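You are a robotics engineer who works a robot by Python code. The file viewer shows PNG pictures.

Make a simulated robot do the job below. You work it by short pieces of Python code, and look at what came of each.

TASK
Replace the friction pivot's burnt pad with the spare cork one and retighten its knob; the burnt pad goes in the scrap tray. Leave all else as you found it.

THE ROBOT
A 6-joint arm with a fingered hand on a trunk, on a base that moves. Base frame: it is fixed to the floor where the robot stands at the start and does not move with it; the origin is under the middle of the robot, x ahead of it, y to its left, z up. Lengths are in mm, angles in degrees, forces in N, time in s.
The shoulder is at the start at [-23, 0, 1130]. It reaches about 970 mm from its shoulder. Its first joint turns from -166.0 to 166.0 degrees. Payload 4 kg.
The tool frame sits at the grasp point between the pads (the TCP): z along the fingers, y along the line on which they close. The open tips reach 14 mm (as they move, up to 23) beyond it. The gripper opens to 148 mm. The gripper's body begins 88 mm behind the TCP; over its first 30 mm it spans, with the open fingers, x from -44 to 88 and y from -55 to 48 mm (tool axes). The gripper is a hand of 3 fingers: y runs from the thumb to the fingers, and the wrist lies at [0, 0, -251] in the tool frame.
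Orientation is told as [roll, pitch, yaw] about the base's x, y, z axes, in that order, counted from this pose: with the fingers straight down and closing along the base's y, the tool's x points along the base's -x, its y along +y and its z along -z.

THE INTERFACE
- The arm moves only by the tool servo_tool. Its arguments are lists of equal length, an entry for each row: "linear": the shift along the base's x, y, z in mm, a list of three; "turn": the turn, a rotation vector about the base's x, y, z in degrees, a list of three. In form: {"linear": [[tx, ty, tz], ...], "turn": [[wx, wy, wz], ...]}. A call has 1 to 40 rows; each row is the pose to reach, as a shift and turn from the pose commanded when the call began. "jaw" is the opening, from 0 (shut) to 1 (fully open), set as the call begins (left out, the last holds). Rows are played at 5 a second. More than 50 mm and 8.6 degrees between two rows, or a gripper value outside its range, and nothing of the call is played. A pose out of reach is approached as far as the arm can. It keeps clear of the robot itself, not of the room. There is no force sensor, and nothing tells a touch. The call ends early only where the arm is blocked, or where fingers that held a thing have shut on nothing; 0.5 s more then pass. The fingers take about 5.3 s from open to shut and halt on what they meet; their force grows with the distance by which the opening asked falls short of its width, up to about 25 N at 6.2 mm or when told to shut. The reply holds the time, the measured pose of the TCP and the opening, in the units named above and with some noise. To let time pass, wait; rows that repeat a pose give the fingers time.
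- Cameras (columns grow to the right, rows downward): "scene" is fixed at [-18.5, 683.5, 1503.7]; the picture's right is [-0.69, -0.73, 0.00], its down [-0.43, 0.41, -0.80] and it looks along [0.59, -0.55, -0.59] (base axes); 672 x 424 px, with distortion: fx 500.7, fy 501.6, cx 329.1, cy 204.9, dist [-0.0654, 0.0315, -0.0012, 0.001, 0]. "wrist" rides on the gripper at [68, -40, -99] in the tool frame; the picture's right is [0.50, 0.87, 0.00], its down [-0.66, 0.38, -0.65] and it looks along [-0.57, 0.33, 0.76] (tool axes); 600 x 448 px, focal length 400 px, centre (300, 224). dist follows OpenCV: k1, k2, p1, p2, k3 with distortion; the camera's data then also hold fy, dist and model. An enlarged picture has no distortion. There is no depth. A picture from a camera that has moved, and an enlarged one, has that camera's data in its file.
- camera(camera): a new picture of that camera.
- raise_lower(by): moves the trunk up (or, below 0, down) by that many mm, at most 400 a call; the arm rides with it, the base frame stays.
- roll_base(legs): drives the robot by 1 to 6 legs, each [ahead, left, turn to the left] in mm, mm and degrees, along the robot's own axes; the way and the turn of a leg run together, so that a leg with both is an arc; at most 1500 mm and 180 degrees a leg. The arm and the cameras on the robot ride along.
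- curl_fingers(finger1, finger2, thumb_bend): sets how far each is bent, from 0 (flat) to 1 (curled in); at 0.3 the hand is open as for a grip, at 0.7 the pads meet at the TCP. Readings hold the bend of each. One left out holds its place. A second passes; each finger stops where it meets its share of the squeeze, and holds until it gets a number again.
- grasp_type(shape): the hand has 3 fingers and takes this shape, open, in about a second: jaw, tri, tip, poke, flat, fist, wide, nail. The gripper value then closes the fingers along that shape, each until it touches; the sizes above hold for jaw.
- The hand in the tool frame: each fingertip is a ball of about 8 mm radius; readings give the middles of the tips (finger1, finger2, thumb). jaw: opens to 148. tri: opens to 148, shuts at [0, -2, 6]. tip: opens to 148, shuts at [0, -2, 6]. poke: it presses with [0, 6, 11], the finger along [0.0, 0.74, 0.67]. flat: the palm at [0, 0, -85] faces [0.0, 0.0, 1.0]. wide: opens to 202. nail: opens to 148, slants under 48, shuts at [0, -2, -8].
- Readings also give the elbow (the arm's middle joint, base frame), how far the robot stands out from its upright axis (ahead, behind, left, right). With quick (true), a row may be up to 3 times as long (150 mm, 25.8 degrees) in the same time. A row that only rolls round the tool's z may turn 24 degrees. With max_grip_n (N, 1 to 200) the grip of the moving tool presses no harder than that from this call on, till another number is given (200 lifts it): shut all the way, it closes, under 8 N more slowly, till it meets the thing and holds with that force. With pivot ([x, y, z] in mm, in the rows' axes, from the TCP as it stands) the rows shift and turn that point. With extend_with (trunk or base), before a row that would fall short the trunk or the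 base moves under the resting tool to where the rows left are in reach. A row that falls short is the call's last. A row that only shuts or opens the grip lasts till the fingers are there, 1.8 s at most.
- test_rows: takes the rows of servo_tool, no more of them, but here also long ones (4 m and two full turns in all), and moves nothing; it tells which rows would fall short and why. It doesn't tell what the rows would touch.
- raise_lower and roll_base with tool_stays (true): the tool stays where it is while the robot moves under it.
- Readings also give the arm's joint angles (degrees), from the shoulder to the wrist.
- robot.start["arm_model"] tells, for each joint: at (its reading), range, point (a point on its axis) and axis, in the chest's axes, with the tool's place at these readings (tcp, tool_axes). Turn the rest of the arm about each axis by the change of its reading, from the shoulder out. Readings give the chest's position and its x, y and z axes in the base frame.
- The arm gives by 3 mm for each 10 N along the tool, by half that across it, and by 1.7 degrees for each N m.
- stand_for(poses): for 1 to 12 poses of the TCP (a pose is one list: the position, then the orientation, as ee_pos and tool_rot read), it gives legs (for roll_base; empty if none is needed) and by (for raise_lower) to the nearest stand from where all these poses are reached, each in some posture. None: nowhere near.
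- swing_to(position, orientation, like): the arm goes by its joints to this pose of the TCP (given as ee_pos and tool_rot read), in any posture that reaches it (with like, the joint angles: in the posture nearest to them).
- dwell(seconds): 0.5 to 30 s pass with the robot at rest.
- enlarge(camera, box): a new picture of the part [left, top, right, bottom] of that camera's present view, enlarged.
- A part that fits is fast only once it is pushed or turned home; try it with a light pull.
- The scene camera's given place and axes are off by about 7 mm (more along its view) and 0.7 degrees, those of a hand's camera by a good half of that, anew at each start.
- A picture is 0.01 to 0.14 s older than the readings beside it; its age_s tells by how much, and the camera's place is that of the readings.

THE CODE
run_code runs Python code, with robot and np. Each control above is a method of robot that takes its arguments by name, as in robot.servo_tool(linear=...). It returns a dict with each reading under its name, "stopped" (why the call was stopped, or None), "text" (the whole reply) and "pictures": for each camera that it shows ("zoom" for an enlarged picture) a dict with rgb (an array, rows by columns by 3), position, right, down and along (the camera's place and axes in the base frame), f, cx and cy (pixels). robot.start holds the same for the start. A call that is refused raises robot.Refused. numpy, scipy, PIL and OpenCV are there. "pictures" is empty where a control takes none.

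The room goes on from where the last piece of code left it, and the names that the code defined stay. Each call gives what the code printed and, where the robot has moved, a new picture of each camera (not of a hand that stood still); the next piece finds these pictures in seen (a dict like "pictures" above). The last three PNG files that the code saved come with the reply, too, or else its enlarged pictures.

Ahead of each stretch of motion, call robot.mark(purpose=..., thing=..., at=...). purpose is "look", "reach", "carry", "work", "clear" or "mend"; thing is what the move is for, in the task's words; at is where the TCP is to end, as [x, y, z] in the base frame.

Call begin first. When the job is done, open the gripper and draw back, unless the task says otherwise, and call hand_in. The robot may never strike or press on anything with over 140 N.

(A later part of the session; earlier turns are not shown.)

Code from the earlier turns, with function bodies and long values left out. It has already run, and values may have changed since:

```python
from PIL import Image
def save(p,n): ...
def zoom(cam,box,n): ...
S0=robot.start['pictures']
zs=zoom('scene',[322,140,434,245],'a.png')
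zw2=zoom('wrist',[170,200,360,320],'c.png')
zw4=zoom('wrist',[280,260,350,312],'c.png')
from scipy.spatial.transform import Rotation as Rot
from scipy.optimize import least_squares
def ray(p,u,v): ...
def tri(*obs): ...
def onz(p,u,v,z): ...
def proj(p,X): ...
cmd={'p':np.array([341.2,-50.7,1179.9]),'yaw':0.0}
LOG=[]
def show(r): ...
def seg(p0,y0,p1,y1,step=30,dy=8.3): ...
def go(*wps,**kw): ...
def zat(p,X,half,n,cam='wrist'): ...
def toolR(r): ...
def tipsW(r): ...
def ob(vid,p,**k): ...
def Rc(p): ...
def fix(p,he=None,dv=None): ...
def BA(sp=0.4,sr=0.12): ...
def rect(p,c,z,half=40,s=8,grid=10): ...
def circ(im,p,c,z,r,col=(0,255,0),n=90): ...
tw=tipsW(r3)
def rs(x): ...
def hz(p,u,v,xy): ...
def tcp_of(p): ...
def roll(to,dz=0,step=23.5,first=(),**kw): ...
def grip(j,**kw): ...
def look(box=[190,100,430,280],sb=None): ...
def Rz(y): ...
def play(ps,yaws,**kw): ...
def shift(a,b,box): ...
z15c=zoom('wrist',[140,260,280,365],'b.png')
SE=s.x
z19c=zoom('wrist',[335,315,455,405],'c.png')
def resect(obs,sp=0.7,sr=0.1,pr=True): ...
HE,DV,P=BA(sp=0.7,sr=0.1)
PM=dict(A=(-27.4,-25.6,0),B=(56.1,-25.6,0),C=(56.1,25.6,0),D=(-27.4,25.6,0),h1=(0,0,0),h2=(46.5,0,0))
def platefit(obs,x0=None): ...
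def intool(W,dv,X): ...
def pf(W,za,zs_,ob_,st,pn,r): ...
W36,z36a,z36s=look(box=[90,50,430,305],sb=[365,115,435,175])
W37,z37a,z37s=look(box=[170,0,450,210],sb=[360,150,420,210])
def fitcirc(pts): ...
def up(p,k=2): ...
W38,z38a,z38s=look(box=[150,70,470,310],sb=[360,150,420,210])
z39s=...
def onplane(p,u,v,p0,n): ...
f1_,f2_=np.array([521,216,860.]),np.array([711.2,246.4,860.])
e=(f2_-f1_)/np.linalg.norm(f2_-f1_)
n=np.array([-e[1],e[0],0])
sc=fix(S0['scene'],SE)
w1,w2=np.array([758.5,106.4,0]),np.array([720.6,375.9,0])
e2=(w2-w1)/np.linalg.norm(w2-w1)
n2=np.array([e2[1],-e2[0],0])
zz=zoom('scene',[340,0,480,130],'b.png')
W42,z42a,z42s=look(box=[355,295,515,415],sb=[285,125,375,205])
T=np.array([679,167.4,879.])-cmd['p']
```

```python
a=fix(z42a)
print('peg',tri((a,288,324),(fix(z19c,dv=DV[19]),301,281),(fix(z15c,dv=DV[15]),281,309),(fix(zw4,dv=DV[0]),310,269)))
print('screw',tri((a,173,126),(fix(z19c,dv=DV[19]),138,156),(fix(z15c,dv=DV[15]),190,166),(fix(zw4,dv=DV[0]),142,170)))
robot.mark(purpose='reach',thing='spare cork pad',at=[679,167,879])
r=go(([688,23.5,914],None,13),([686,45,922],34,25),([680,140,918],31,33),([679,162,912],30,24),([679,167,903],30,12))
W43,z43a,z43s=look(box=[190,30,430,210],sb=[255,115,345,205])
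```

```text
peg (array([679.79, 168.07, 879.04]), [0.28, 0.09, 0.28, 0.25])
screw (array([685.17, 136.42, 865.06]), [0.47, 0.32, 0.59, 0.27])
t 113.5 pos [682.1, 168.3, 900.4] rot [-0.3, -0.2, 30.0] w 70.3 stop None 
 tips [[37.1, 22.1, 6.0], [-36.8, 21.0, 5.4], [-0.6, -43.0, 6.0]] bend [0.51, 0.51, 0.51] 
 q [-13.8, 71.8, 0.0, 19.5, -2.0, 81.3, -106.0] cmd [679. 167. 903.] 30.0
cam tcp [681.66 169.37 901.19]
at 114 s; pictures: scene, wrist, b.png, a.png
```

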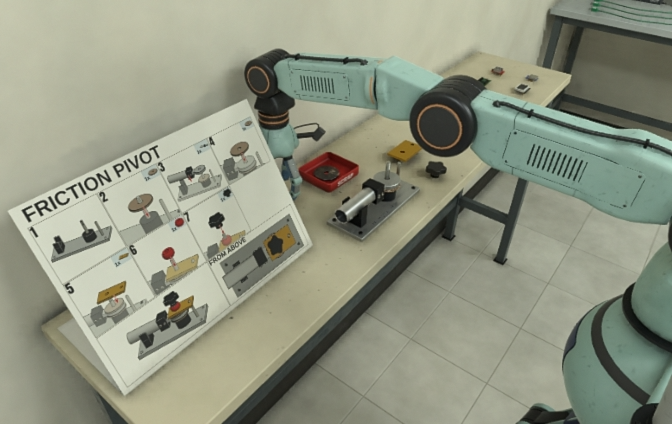

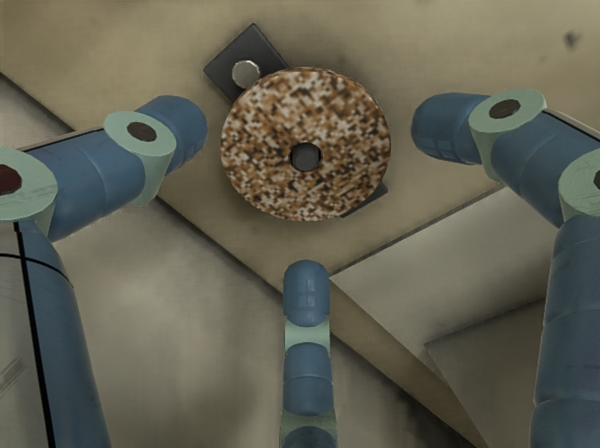

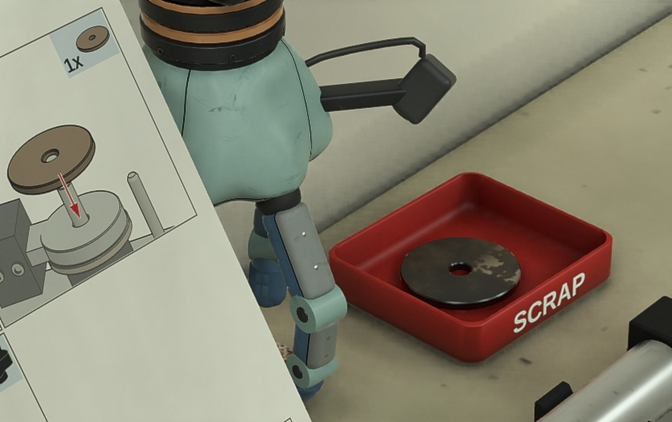

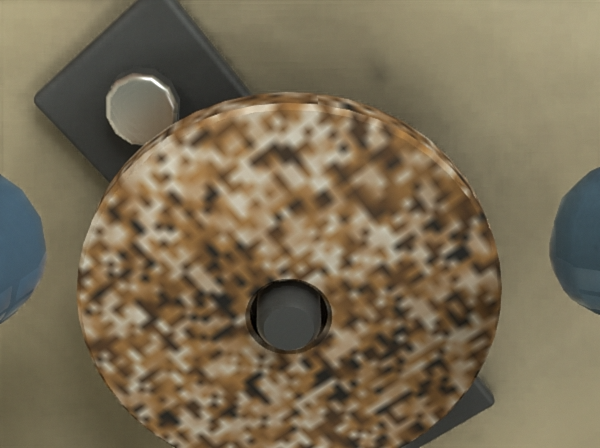

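```python
ob(42,z42a,peg=(288,324),scr=(173,126),tab=(65,96));ob(19,z19c,scr=(138,156),tab=(54,152));ob(15,z15c,scr=(190,166),tab=(118,140));ob(0,zw4,scr=(142,170),tab=(72,181))
ob(43,z43a,peg=(289,324),scr=(140,110),tab=(35,101))
ob(37,z37a,stud=(325,434),pin=(97,122));ob(38,z38a,stud=(336,383),pin=(98,61))
HE2,DV2,P2=BA(sp=0.7,sr=0.1)
a=fix(z43a,HE2,DV2[43]);b=fix(z42a,HE2,DV2[42])
for z in (874,875,876): print(z,fitcirc([onz(a,u,v,z) for u,v in [(78,290),(501,290),(290,103),(150,150),(430,155),(110,395),(470,395)]]),fitcirc([onz(a,u,v,z) for u,v in [(247,317),(332,317),(289,279),(289,354)]]),fitcirc([onz(b,u,v,z) for u,v in [(73,305),(499,265),(300,183),(150,222),(450,205),(250,402),(400,370)]]))
print(intool(W43,DV2[43],P2['peg']))
```

```text
he [-1.69  2.23  2.03  0.25 -0.24  0.14] sd [0.44 2.01 2.29 0.11 0.1  0.13] cost 32.05378709537154 rms 0.6477474576875616
0 [-0.03 -0.13  0.19 -0.    0.03 -0.01]
1 [ 0.29  0.35 -0.13  0.05 -0.01 -0.02]
2 [-0.3  -0.38  0.34 -0.07  0.02 -0.03]
3 [-0.06  0.46  0.07  0.03  0.02 -0.03]
11 [ 0.04 -0.19  0.14  0.01 -0.04 -0.  ]
15 [ 0.56 -0.39 -0.12 -0.03 -0.04 -0.  ]
17 [-0.26  0.06 -0.06  0.    0.01  0.  ]
19 [-0.24 -0.38 -0.8   0.01  0.02  0.03]
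37 [ 0.06 -0.33  0.41 -0.01 -0.01 -0.01]
38 [ 0.06  0.86  0.04  0.02 -0.01  0.02]
42 [ 0.4   0.24 -0.12 -0.04 -0.05  0.03]
43 [-0.51 -0.17  0.01 -0.01  0.03  0.  ]
cA [499.52  17.35 924.77] [0.34 0.35 3.08]
cB [511.73 -65.41 924.64] [0.36 0.38 3.09]
cC [562.46 -57.73 924.95] [0.4  0.39 3.09]
cD [550.31  24.69 924.74] [0.39 0.41 3.09]
peg [680.47 167.49 879.06] [0.66 0.78 3.11]
pin [535.84 -52.06 930.58] [0.35 0.36 3.08]
s1 [505.49 -73.6  871.31] [0.39 0.41 3.15]
s2 [476.39 125.45 871.3 ] [0.51 0.85 3.19]
s3 [570.84 -64.01 871.56] [0.45 0.42 3.17]
scr [685.61 135.77 865.05] [0.62 0.7  3.11]
speck [ 603.97 -210.11  859.33] [0.75 0.73 3.22]
stud [528.94  -6.22 954.83] [0.37 0.49 3.08]
tab [698.4  128.36 861.06] [0.65 0.71 3.11]
874 (array([681.57, 169.33,  30.81]), np.float64(0.36394994582780527)) (array([681.43, 169.22,   6.24]), np.float64(0.0524299293369106)) (array([681.15, 171.15,  30.63]), np.float64(0.3332715499553771))
875 (array([681.28, 168.8 ,  30.57]), np.float64(0.3610600417779146)) (array([681.13, 168.69,   6.19]), np.float64(0.05201361527307391)) (array([680.95, 169.25,  30.36]), np.float64(0.33033238087032046))
876 (array([680.98, 168.27,  30.32]), np.float64(0.3581701378221709)) (array([680.84, 168.16,   6.14]), np.float64(0.05159730120986605)) (array([680.75, 167.36,  30.09]), np.float64(0.32739321188886805))
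(array([ 1.43, -1.09, 22.11]), array([681.1 , 169.19, 901.17]))
at 114 s; pictures: none, as the robot has not moved
```

```python
HE,DV,P=HE2,DV2,P2
P['t0'],P['t2']=tw[0],tw[2];SE=least_squares(rs,SE).x
T=np.array([684,166.8,880.8])-cmd['p']
t=robot.test_rows(linear=[[float(a) for a in T],[float(a) for a in T+[2,0,-3]]],turn=[[0,0,0]]*2);print(t['text'])
if t['text'].startswith('every'):
    r=go(([684,166.8,894],None,6),([684,166.8,880.8],None,4.5),jaw=0.53)
    W44,z44a,z44s=look(box=[170,70,470,295],sb=[255,135,345,215])
```

```text
would fall short: row 1, 2 (row 1: the arm is stretched; short by 11.0 mm and 0.0 degrees; no clear posture reaches the last pose from here; it does with the base 100.0 mm ahead and 0.0 to the left; it does with the tool turned by [8.0, -13.0, 0.0] degrees about the base axes; with extend_with the robot looks for a place from which the rows are in reach)
fingertips at the last pose, as now bent (base frame): [[643.0, 168.0, 871.0], [707.0, 204.0, 871.0], [707.0, 130.0, 872.0]]
at 114 s; pictures: scene, wrist
```

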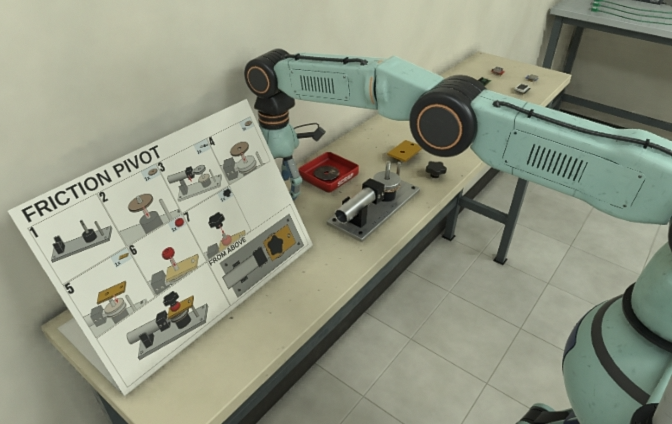

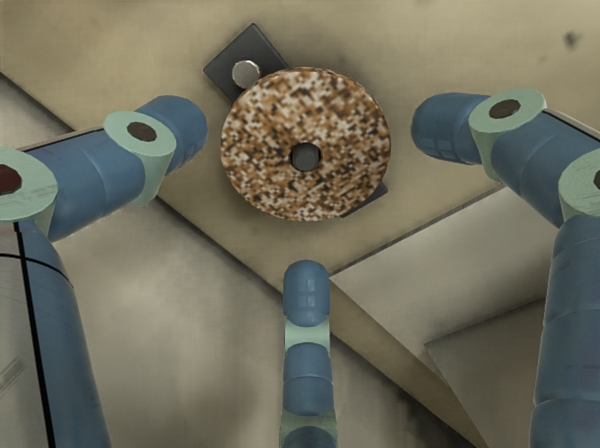

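```python
G=np.array([677.8,163.4,880.8]);T=G-cmd['p']
t=robot.test_rows(linear=[[float(a) for a in T],[float(a) for a in T+[0.5,0.5,-2]]],turn=[[0,0,0]]*2);print(t['text'])
if t['text'].startswith('every'):
    robot.mark(purpose='reach',thing='spare cork pad',at=[679,164,880])
    r=go(([G[0],G[1],894],None,6),(G,None,4.5),jaw=0.53)
    W44,z44a,z44s=look(box=[150,70,450,295],sb=[255,135,345,215])
```

```text
every row is in reach
fingertips at the last pose, as now bent (base frame): [[635.0, 165.0, 872.0], [699.0, 201.0, 872.0], [699.0, 127.0, 873.0]]
t 114.9 pos [677.1, 165.4, 879.6] rot [-0.3, -0.2, 30.2] w 78.1 stop None 
 tips [[40.4, 22.8, 6.4], [-41.3, 24.7, 7.1], [0.6, -46.7, 6.2]] bend [0.49, 0.49, 0.49] 
 q [-13.5, 69.9, 0.0, 26.8, -2.0, 75.9, -106.2] cmd [677.8 163.4 880.8] 30.0
cam tcp [677.12 164.88 880.25]
at 115 s; pictures: scene, wrist, b.png, a.png
```

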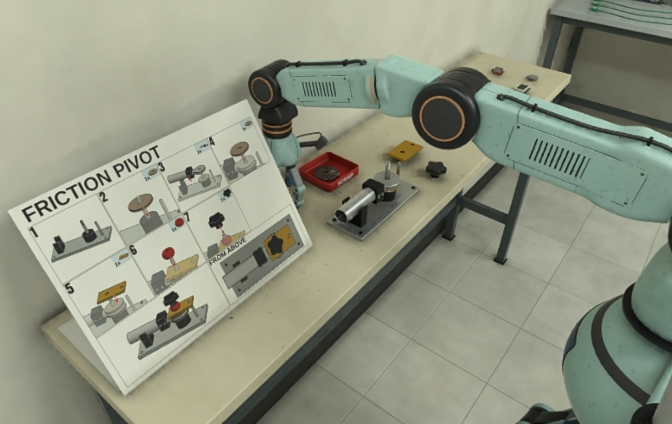

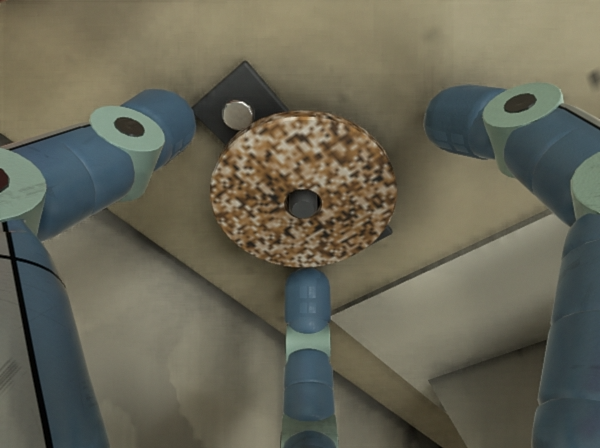

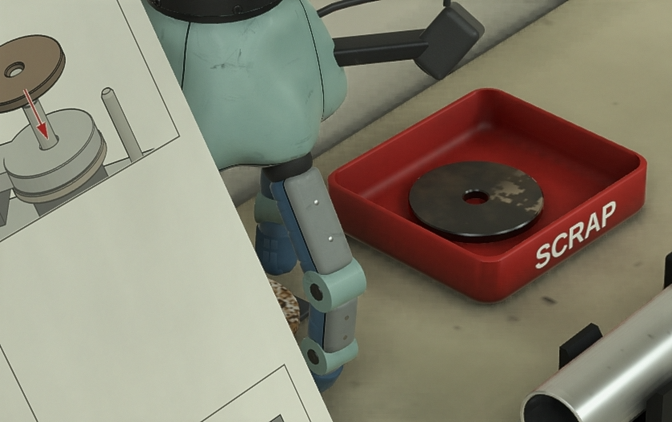

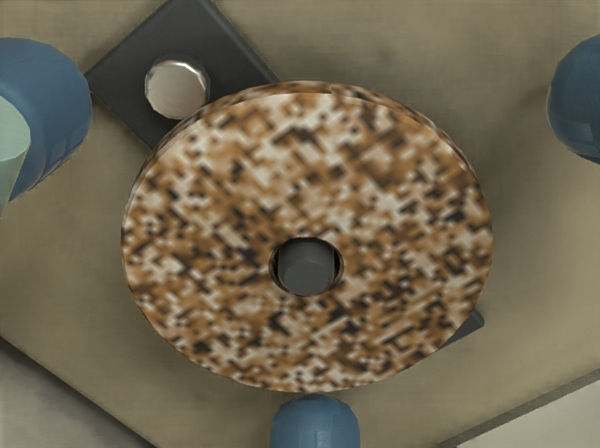

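```python
dv=resect([(z44a,'peg',306,278),(z44a,'scr',175,91),(z44a,'tab',86,78)]);DV[44]=dv
a=fix(z44a,dv=dv);pc=onz(a,306,266,875.4);tt=intool(W44,dv,pc);print(pc,tt)
if 3.2<tt[0][2]<5.6:
    r=grip(0.0,max_grip_n=12)
    W45,z45a,z45s=look(box=[150,70,450,295],sb=[255,135,345,215])
```

```text
dv [ 0.66  0.28  0.12 -0.01 -0.06  0.05] res [ 0.84 -1.48  0.14  0.27 -1.14  1.39]
[681.02 168.08 875.4 ] (array([-4.2 ,  0.96,  5.01]), array([677.84, 165.17, 880.4 ]))
t 116.6 pos [677.2, 165.4, 879.7] rot [-0.3, -0.2, 30.2] w 53.3 stop None 
 tips [[28.4, 16.1, 5.1], [-33.5, 18.4, 6.7], [-0.1, -32.9, 6.6]] bend [0.57, 0.54, 0.56] 
 q [-13.5, 69.9, 0.0, 26.8, -2.0, 75.9, -106.2] cmd [677.8 163.4 880.8] 30.0
cam tcp [677.15 164.89 880.37]
at 117 s; pictures: scene, wrist, b.png, a.png
```

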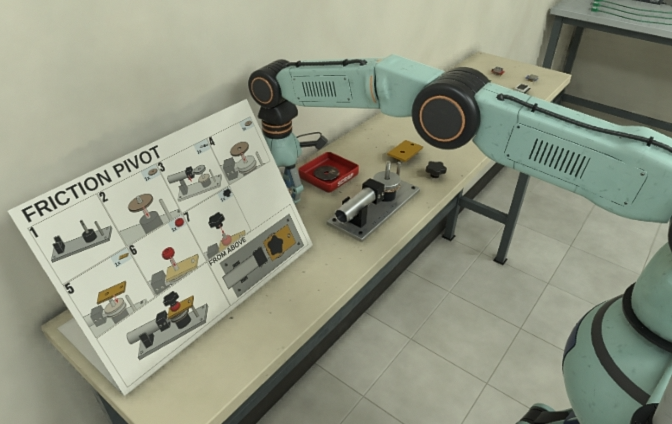

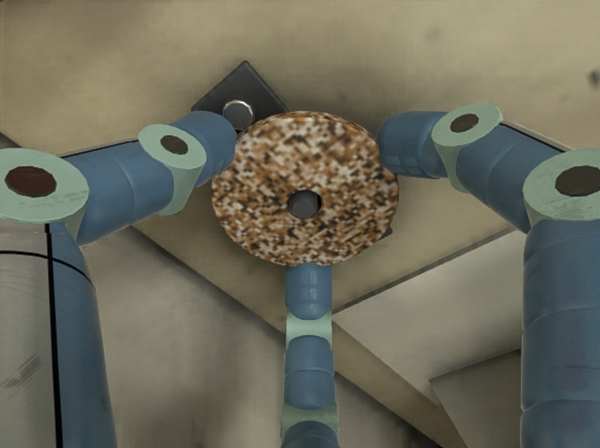

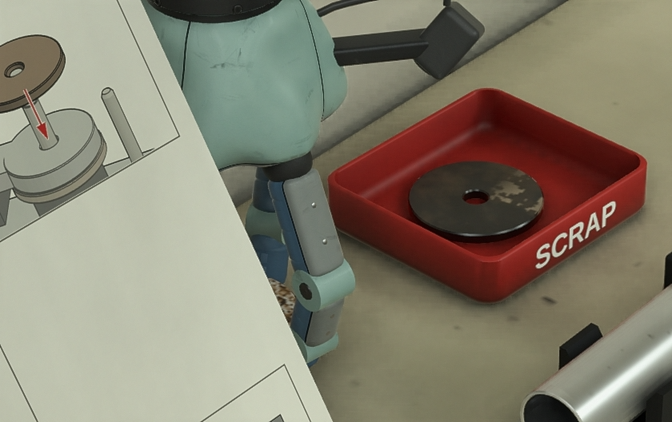

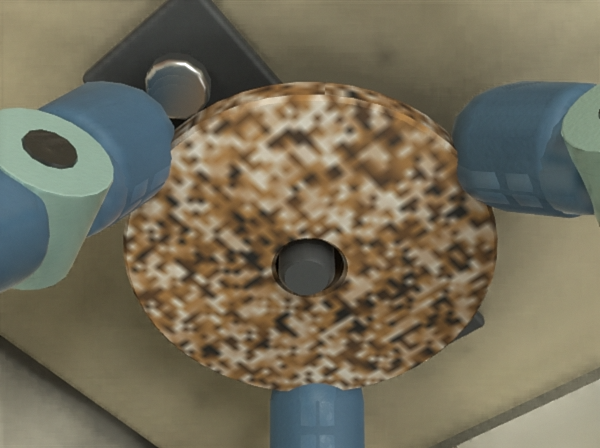

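```python
robot.mark(purpose='carry',thing='spare cork pad',at=[525,-7,924])
r=go(([677.8,163.6,893],None,4.2),([672,158,912],29,22),([640,120,955],18,33),([575,45,984],2,35),([535,2,982],-8,30),([525,-7.5,976],-9.6,16),([525,-7.5,968],-9.6,4))
W46,z46a,z46s=look(box=[225,140,385,260],sb=[360,135,420,200])
```

```text
t 119.7 pos [525.0, -8.3, 969.1] rot [-0.1, 0.2, -9.4] w 53.5 stop None 
 tips [[27.0, 16.5, 5.5], [-33.5, 18.4, 6.7], [0.1, -33.0, 4.3]] bend [0.57, 0.54, 0.56] 
 q [0.7, 29.7, 0.0, 91.8, -0.1, 51.4, -81.2] cmd [525.   -7.5 968. ] -9.6
cam tcp [525.4   -6.6  969.57]
at 120 s; pictures: scene, wrist, b.png, a.png
```

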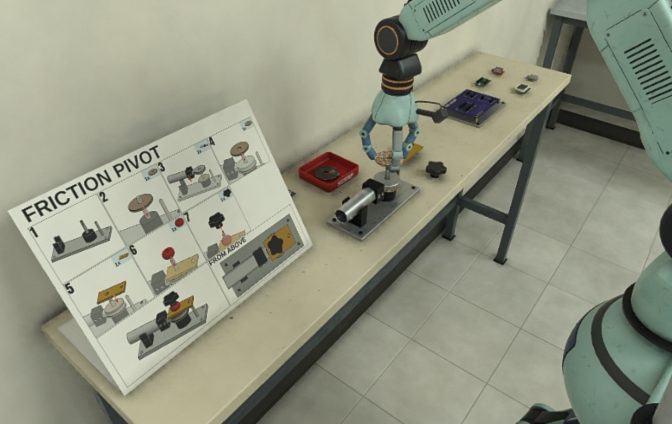

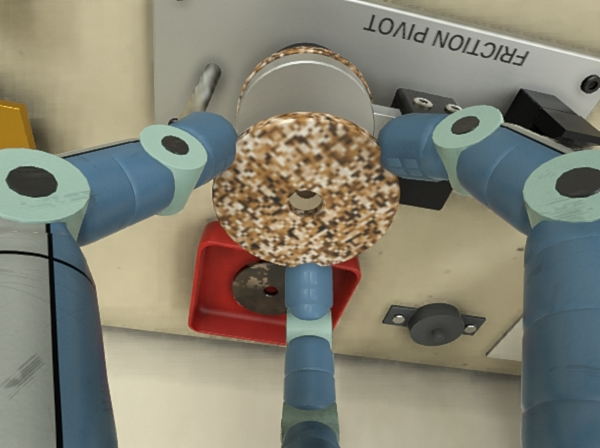

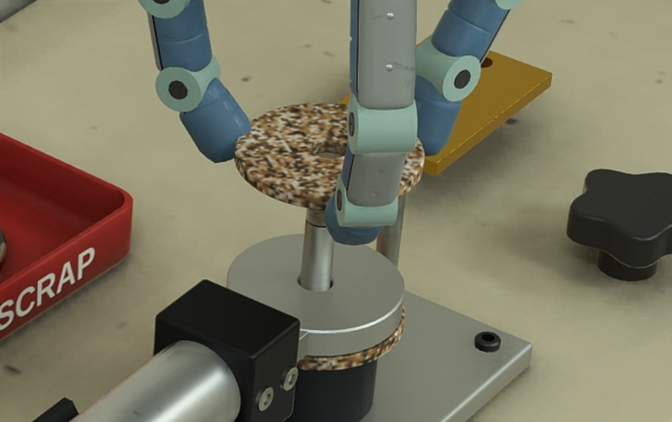

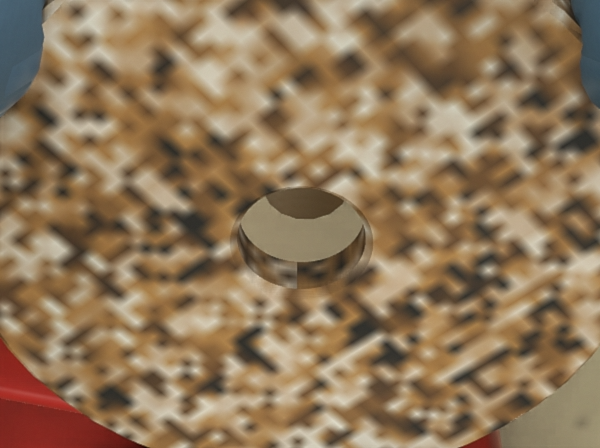

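```python
z46b=zoom('wrist',[500,40,600,115],'b.png')
a=fix(z46a)
# stud's top face: radius 4, arc points
arc=[(268,196),(285,214),(305,219),(328,215),(344,199)]
def rr(x): return np.r_[[(np.linalg.norm(onz(fix(z46a,dv=x),u,v,P['stud'][2])[:2]-P['stud'][:2])-4.0)/0.12 for u,v in arc],(proj(fix(W46,dv=x),P['s2'])-[591,84])/0.7,(proj(fix(W46,dv=x),P['scr'])-[398,320.5])/0.7,x[:3]/0.7,x[3:]/0.1]
f=least_squares(rr,np.zeros(6));dv=f.x;print(dv,f.fun)
a=fix(z46a,dv=dv);t=intool(W46,dv,P['stud'])[1];print('tcp',t)
h=onz(a,302,238,t[2]-5.0);print('hole',h,'stud',P['stud'],intool(W46,dv,h)[0])
s=fix(z46s,SE);print(tri((a,302,238),(s,331,146)))
q=up(s);im=q['rgb'].copy();circ(im,q,h,h[2],30.3,n=300);circ(im,q,h,h[2],6.1);circ(im,q,h,h[2]-4.5,30.3,(0,255,255),n=300);Image.fromarray(im[100:600,350:1000]).resize((1300,1000)).save('a.png')
```

```text
[-0.42 -1.12 -1.19  0.01  0.06 -0.09] [-1.14  0.21  0.54  0.96 -1.1   0.21  1.8   0.64 -0.86 -0.6  -1.6  -1.7   0.11  0.6  -0.92]
tcp [524.92  -7.82 968.31]
hole [528.95  -6.78 963.31] stud [528.94  -6.22 954.83] [-3.82  1.7   4.98]
(array([527.89,  -7.24, 965.34]), [0.32, 0.32])
at 120 s; pictures: b.png, a.png
```

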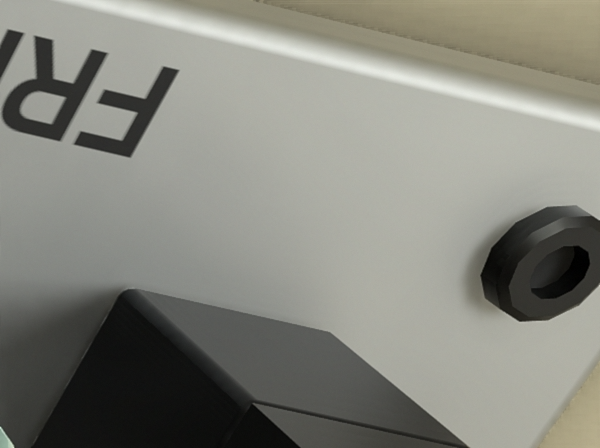

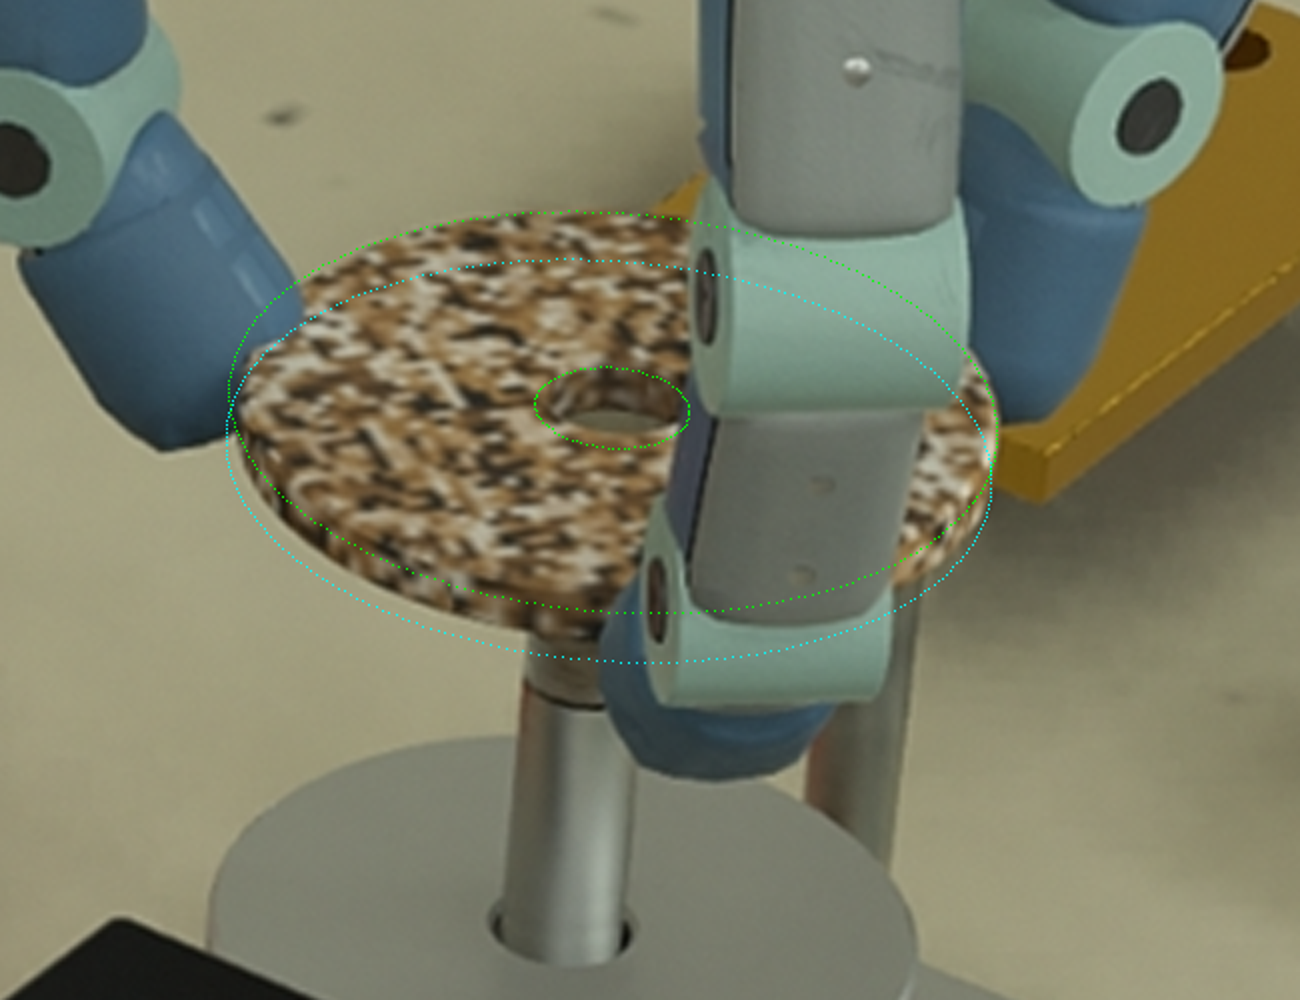

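```python
r=go(([525.3,-6.6,966],None,3),([525.3,-6.6,956],None,2.5))
W47,z47a,z47s=look(box=[150,70,450,295],sb=[360,135,420,200])
```

```text
t 121.2 pos [525.8, -6.3, 954.9] rot [-0.1, 0.2, -9.3] w 53.5 stop None 
 tips [[27.0, 16.5, 5.5], [-33.5, 18.4, 6.7], [0.1, -33.0, 4.3]] bend [0.57, 0.54, 0.56] 
 q [0.7, 30.9, 0.0, 92.0, -0.1, 49.9, -81.1] cmd [525.3  -6.6 956. ] -9.6
cam tcp [527.06  -6.82 956.45]
at 121 s; pictures: scene, wrist, b.png, a.png
```

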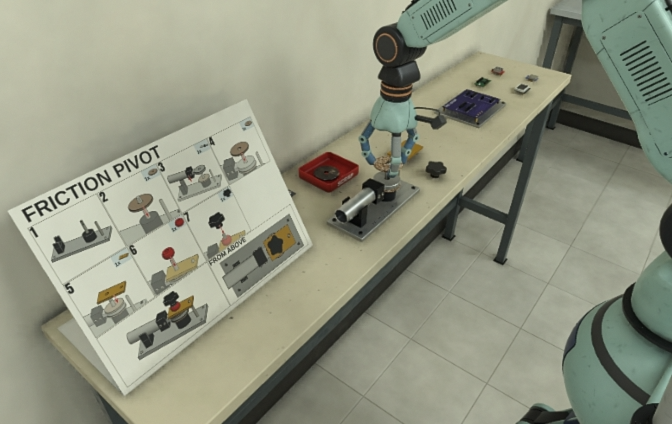

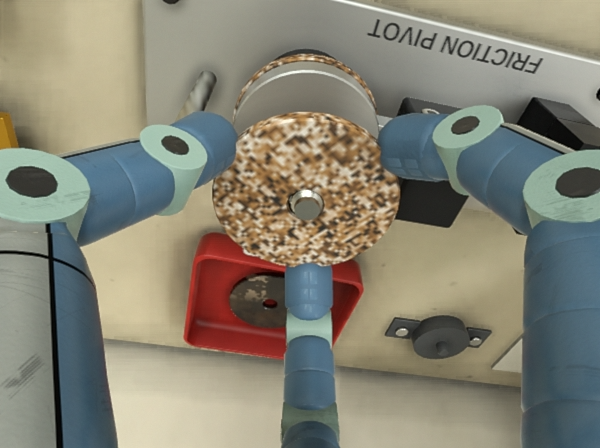

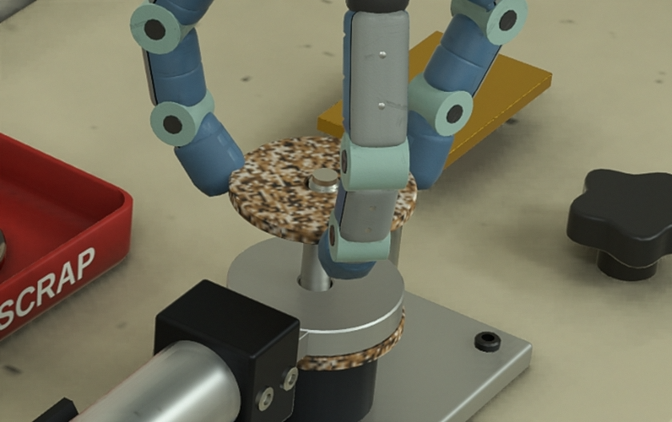

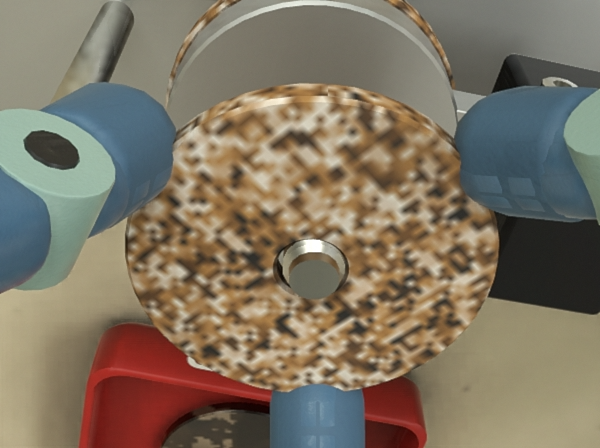

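```python
r=go(([524.9,-6.5,932],None,6),([524.9,-6.5,924.3],None,2.7))
W48,z48a,z48s=look(box=[150,70,450,295],sb=[360,150,420,210])
print(shift(z47a,z48a,[180,130,280,230]),shift(z47a,z48a,[380,230,460,330]))
```

```text
t 123.1 pos [524.4, -5.4, 925.3] rot [-0.1, 0.2, -9.3] w 53.3 stop None 
 tips [[28.2, 16.0, 6.4], [-32.2, 19.9, 6.0], [0.1, -33.1, 6.1]] bend [0.57, 0.54, 0.56] 
 q [0.6, 33.6, 0.0, 93.1, -0.2, 46.2, -81.1] cmd [524.9  -6.5 924.3] -9.6
cam tcp [524.73  -7.05 924.8 ]
(np.float32(0.41), np.float32(-0.53), 0.983) (np.float32(1.04), np.float32(-2.22), 0.99)
at 123 s; pictures: scene, wrist, b.png, a.png
```

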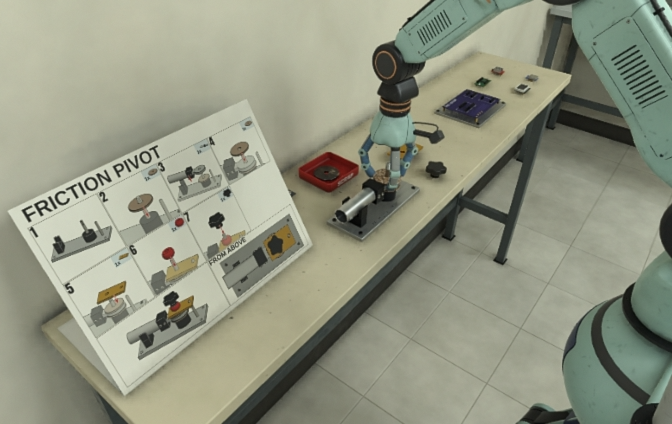

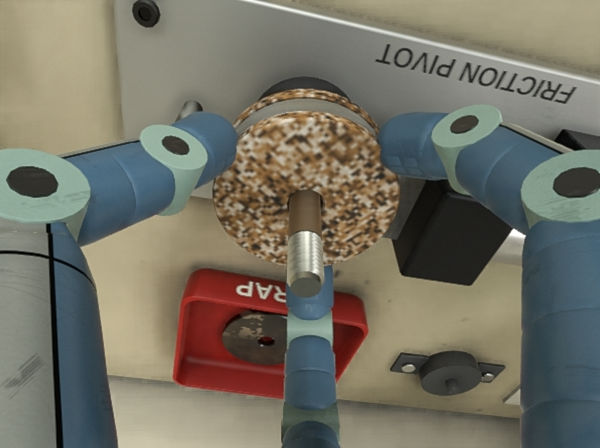

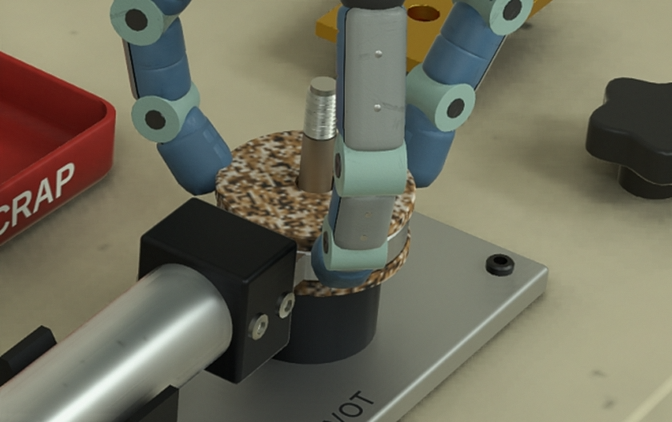

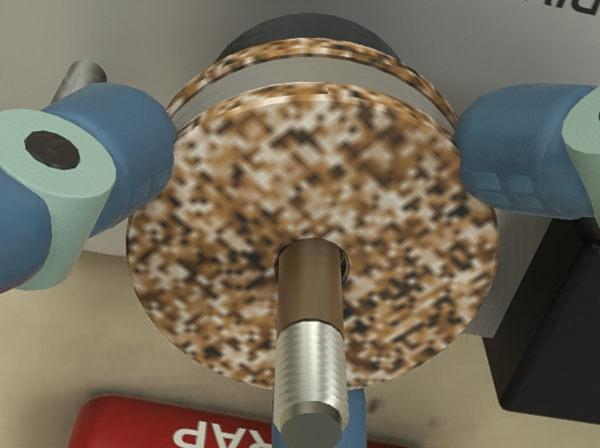

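```python
robot.mark(purpose='clear',thing='spare cork pad',at=[525,-7,980])
r=robot.curl_fingers(finger1=0.48,finger2=0.48,thumb_bend=0.345);show(r);LOG.append(r)
W49,z49a,z49s=look(box=[150,70,450,295],sb=[360,150,420,210]);save(z49a,'c.png')
r=go(([524.9,-6.5,950],None,13),([526,-8,980],None,20),max_grip_n=200)
robot.mark(purpose='reach',thing='pressure plate',at=[610,-157,885])
r=go(([548,-50,985],-4,26),([590,-122,955],4,32),([607,-152,920],8.2,27),([610.3,-156.6,903],8.2,18),([610.3,-156.6,895],8.2,8))
W50,z50a,z50s=look(box=[90,0,450,270],sb=[360,130,430,210])
```

```text
t 124.3 pos [524.4, -5.5, 925.3] rot [-0.1, 0.2, -9.3] w 81.7 stop None 
 tips [[42.6, 24.1, 6.4], [-41.2, 24.0, 6.2], [0.4, -62.9, 6.2]] bend [0.48, 0.48, 0.42] 
 q [0.6, 33.6, 0.0, 93.1, -0.2, 46.2, -81.1] cmd [524.9  -6.5 924.3] -9.6
cam tcp [524.67  -7.06 924.83]
t 125.6 pos [526.0, -8.1, 978.5] rot [-0.1, 0.2, -9.3] w 95.9 stop None 
 tips [[42.6, 24.1, 6.4], [-41.2, 24.0, 6.2], [0.4, -77.9, 6.3]] bend [0.48, 0.48, 0.35] 
 q [0.7, 28.8, 0.0, 91.2, -0.1, 52.8, -81.2] cmd [526.  -8. 980.] -9.6
t 127.8 pos [609.2, -157.3, 893.5] rot [-0.1, -0.2, 8.2] w 94.5 stop None 
 tips [[42.6, 24.1, 6.4], [-41.2, 24.0, 6.2], [0.9, -77.3, 5.5]] bend [0.48, 0.48, 0.35] 
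 q [14.1, 51.1, 0.0, 63.8, 2.1, 57.8, -113.2] cmd [ 610.3 -156.6  895. ] 8.2
cam tcp [ 609.99 -157.07  892.65]
at 128 s; pictures: scene, wrist, c.png, b.png, a.png
```

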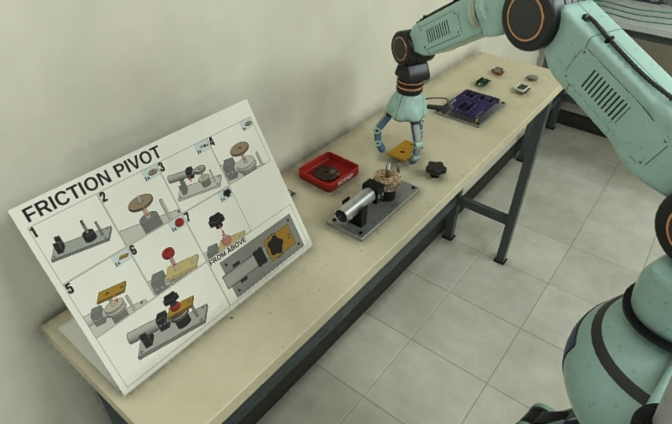

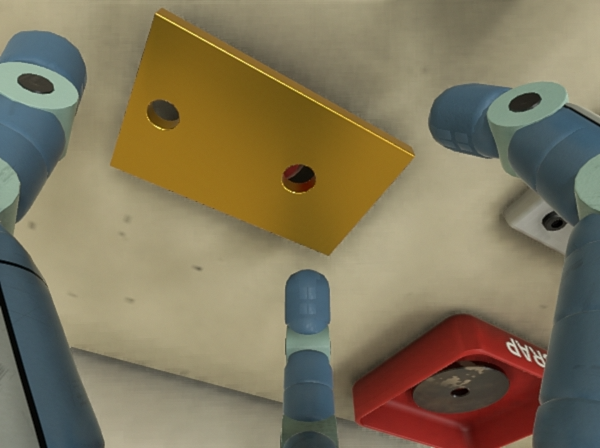

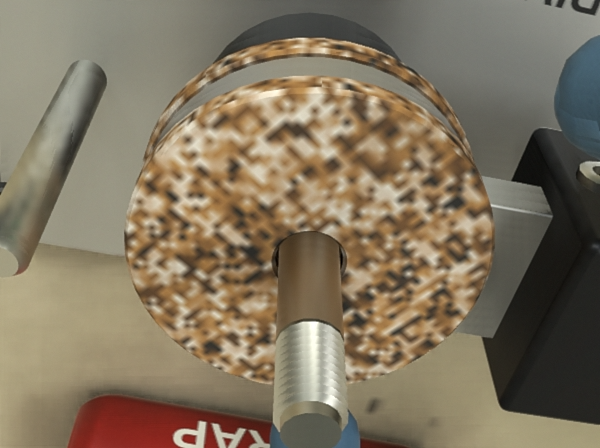

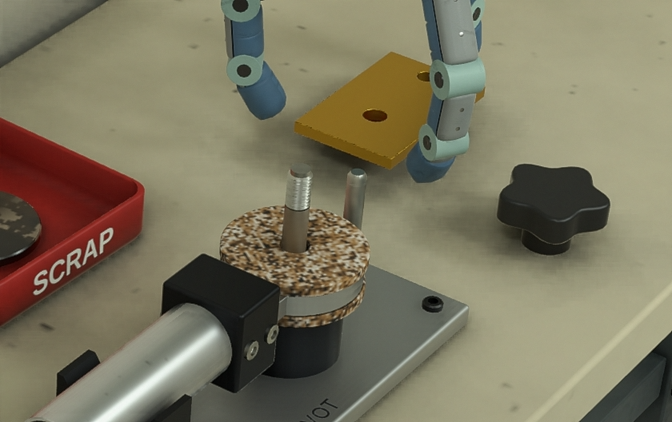

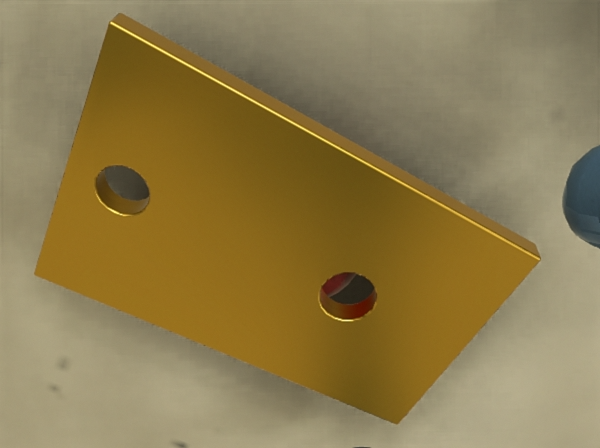

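```python
def pnp(W,obs,flat=False):
    def res(x):
        R=Rz(x[5])*Rot.from_euler('xy',x[3:5],degrees=True)
        return np.r_[np.ravel([proj(fix(p),x[:3]+R.apply(PM[n]))-[u,v] for p,n,u,v in obs]),x[3:5]*(10 if flat else 0.1)]
    f=least_squares(res,[*tcp_of(W)[0],0,0,-81.4]);x=f.x;R=Rz(x[5])*Rot.from_euler('xy',x[3:5],degrees=True)
    print('plate',x,'maxres',np.abs(f.fun).max());out={n:intool(W,np.zeros(6),x[:3]+R.apply(v))[0] for n,v in PM.items()};print(out);return out
o=pnp(W36,[(z36a,'A',597,213),(z36a,'D',437,389),(z36a,'C',42,228),(W36,'B',163,25),(z36a,'h1',385,253),(z36a,'h2',141,139)],True)
o=pnp(W50,[(z50a,'A',540,260),(z50a,'D',398,424),(z50a,'C',34,273),(z50a,'B',111,22),(z50a,'h1',348,296),(z50a,'h2',123,190)],True)
```

```text
plate [ 609.86 -160.35  880.65    0.04    0.01  -81.49] maxres 2.1589588214059177
{'A': array([25.65, 28.33,  5.09]), 'B': array([ 25.49, -55.17,   5.35]), 'C': array([-25.71, -55.07,   5.34]), 'D': array([-25.55,  28.43,   5.08]), 'h1': array([-0.  ,  0.98,  5.17]), 'h2': array([ -0.09, -45.52,   5.31])}
plate [ 610.88 -159.34  880.58    0.01    0.    -81.72] maxres 1.4642225374239501
{'A': array([25.13, 24.99, 11.96]), 'B': array([ 24.97, -58.51,  12.07]), 'C': array([-26.23, -58.41,  12.22]), 'D': array([-26.07,  25.09,  12.1 ]), 'h1': array([-0.52, -2.36, 12.07]), 'h2': array([ -0.61, -48.86,  12.13])}
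at 128 s; pictures: none, as the robot has not moved
```

```python
r=go(([610.6,-156.4,887.3],None,3))
W51,z51a,z51s=look(box=[90,0,450,270],sb=[365,115,435,175])
```

```text
t 128.9 pos [610.6, -155.6, 887.2] rot [-0.1, -0.2, 8.2] w 94.5 stop None 
 tips [[42.6, 24.1, 6.4], [-41.2, 24.0, 6.2], [0.9, -77.3, 5.5]] bend [0.48, 0.48, 0.35] 
 q [13.9, 51.7, 0.0, 63.9, 2.1, 57.1, -113.1] cmd [ 610.6 -156.4  887.3] 8.2
cam tcp [ 611.31 -157.13  885.6 ]
at 129 s; pictures: scene, wrist, b.png, a.png
```

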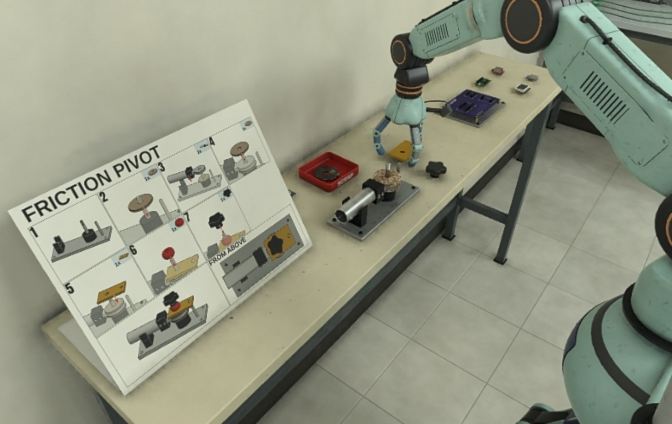

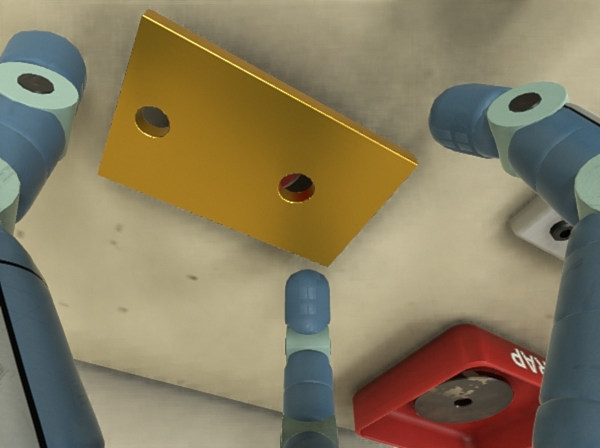

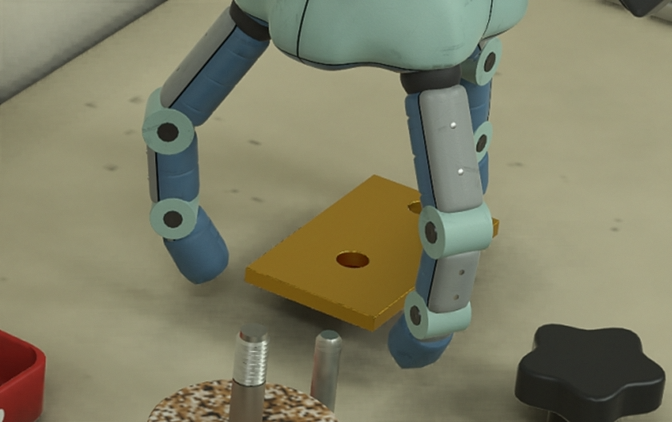

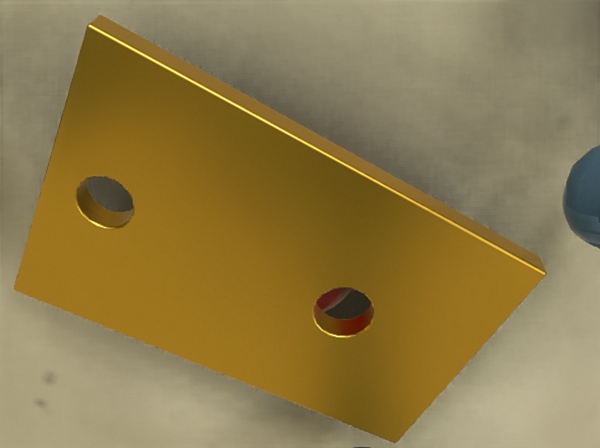

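```python
o=pnp(W51,[(z51a,'A',546,274),(z51a,'D',396,443),(z51a,'C',14,288),(z51a,'B',89,25),(z51a,'h1',343.5,312),(z51a,'h2',105,202)],True)
bc=-(o['B'][1]+o['C'][1])/2;nb=0.415+(61.7-(bc+5.4))/195;print(nb)
if o['A'][1]>22.8 and 3.3<o['h1'][2]<5.6:
    r=robot.curl_fingers(finger1=0.60,finger2=0.60,thumb_bend=float(round(nb,3)));show(r);LOG.append(r)
    W52,z52a,z52s=look(box=[90,0,450,270],sb=[365,115,435,175])
```

```text
plate [ 611.63 -160.83  880.78    0.01    0.01  -81.81] maxres 1.7110021913294986
{'A': array([25.89, 23.63,  4.69]), 'B': array([ 25.66, -59.87,   4.82]), 'C': array([-25.54, -59.73,   5.  ]), 'D': array([-25.31,  23.77,   4.87]), 'h1': array([ 0.22, -3.7 ,  4.82]), 'h2': array([  0.08, -50.2 ,   4.9 ])}
0.3970454033165341
t 130.2 pos [610.8, -154.4, 886.5] rot [0.0, -0.2, 8.2] w 75.7 stop None 
 tips [[32.2, 15.7, 8.1], [-31.9, 15.2, 7.6], [-0.4, -68.8, 6.2]] bend [0.55, 0.55, 0.39] 
 q [13.9, 51.6, 0.0, 63.9, 2.2, 57.2, -113.1] cmd [ 610.6 -156.4  887.3] 8.2
cam tcp [ 611.32 -156.55  886.05]
at 130 s; pictures: scene, wrist, b.png, a.png
```

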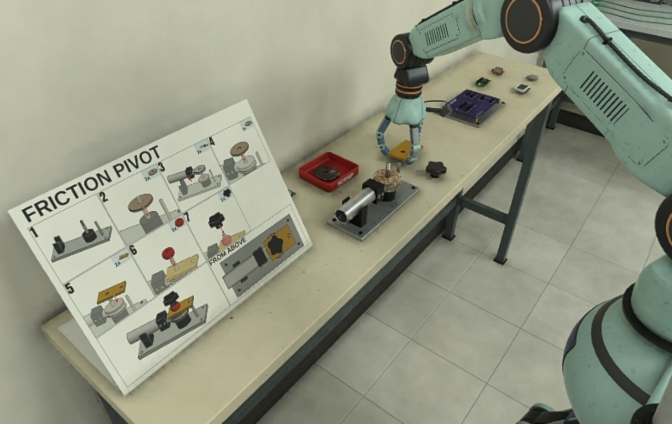

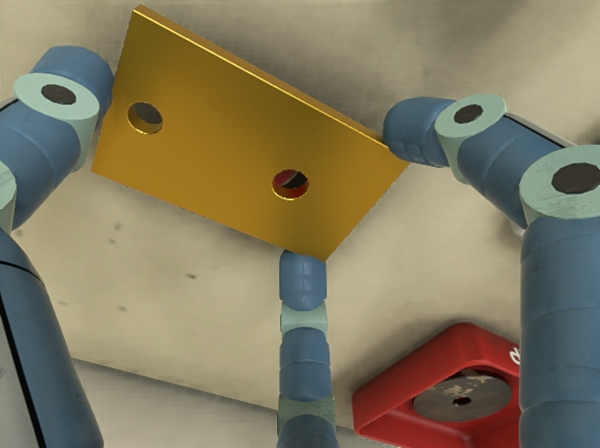

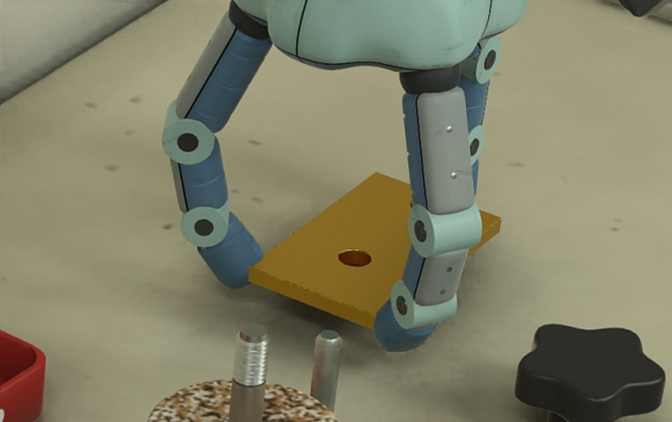

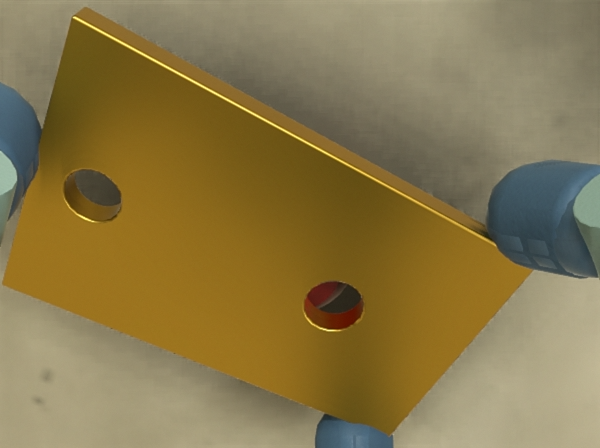

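```python
o=pnp(W52,[(z52a,'D',388,437),(z52a,'C',2,284),(z52a,'B',73,17),(z52a,'h1',334,306),(z52a,'h2',92.5,195)])
robot.mark(purpose='carry',thing='pressure plate',at=[528,-2,930])
r=go(([610.6,-156.4,892],None,2.5))
W53,z53a,z53s=look(box=[80,0,440,270],sb=[365,115,435,175])
```

```text
plate [ 612.08 -162.47  880.39    0.79   -0.19  -81.53] maxres 0.8670369641375828
{'A': array([25.91, 21.23,  5.99]), 'B': array([ 25.26, -62.26,   5.77]), 'C': array([-25.94, -61.86,   5.26]), 'D': array([-25.28,  21.64,   5.48]), 'h1': array([ 0.1 , -5.96,  5.66]), 'h2': array([ -0.27, -52.46,   5.54])}
t 131.0 pos [610.4, -156.3, 891.3] rot [-0.1, -0.2, 8.2] w 74.6 stop None 
 tips [[32.1, 15.5, 7.6], [-31.1, 15.0, 7.8], [-0.1, -68.9, 8.7]] bend [0.55, 0.55, 0.45] 
 q [13.9, 51.2, 0.0, 63.9, 2.0, 57.5, -113.0] cmd [ 610.6 -156.4  892. ] 8.2
cam tcp [ 610.23 -155.8   891.29]
at 131 s; pictures: scene, wrist, b.png, a.png
```

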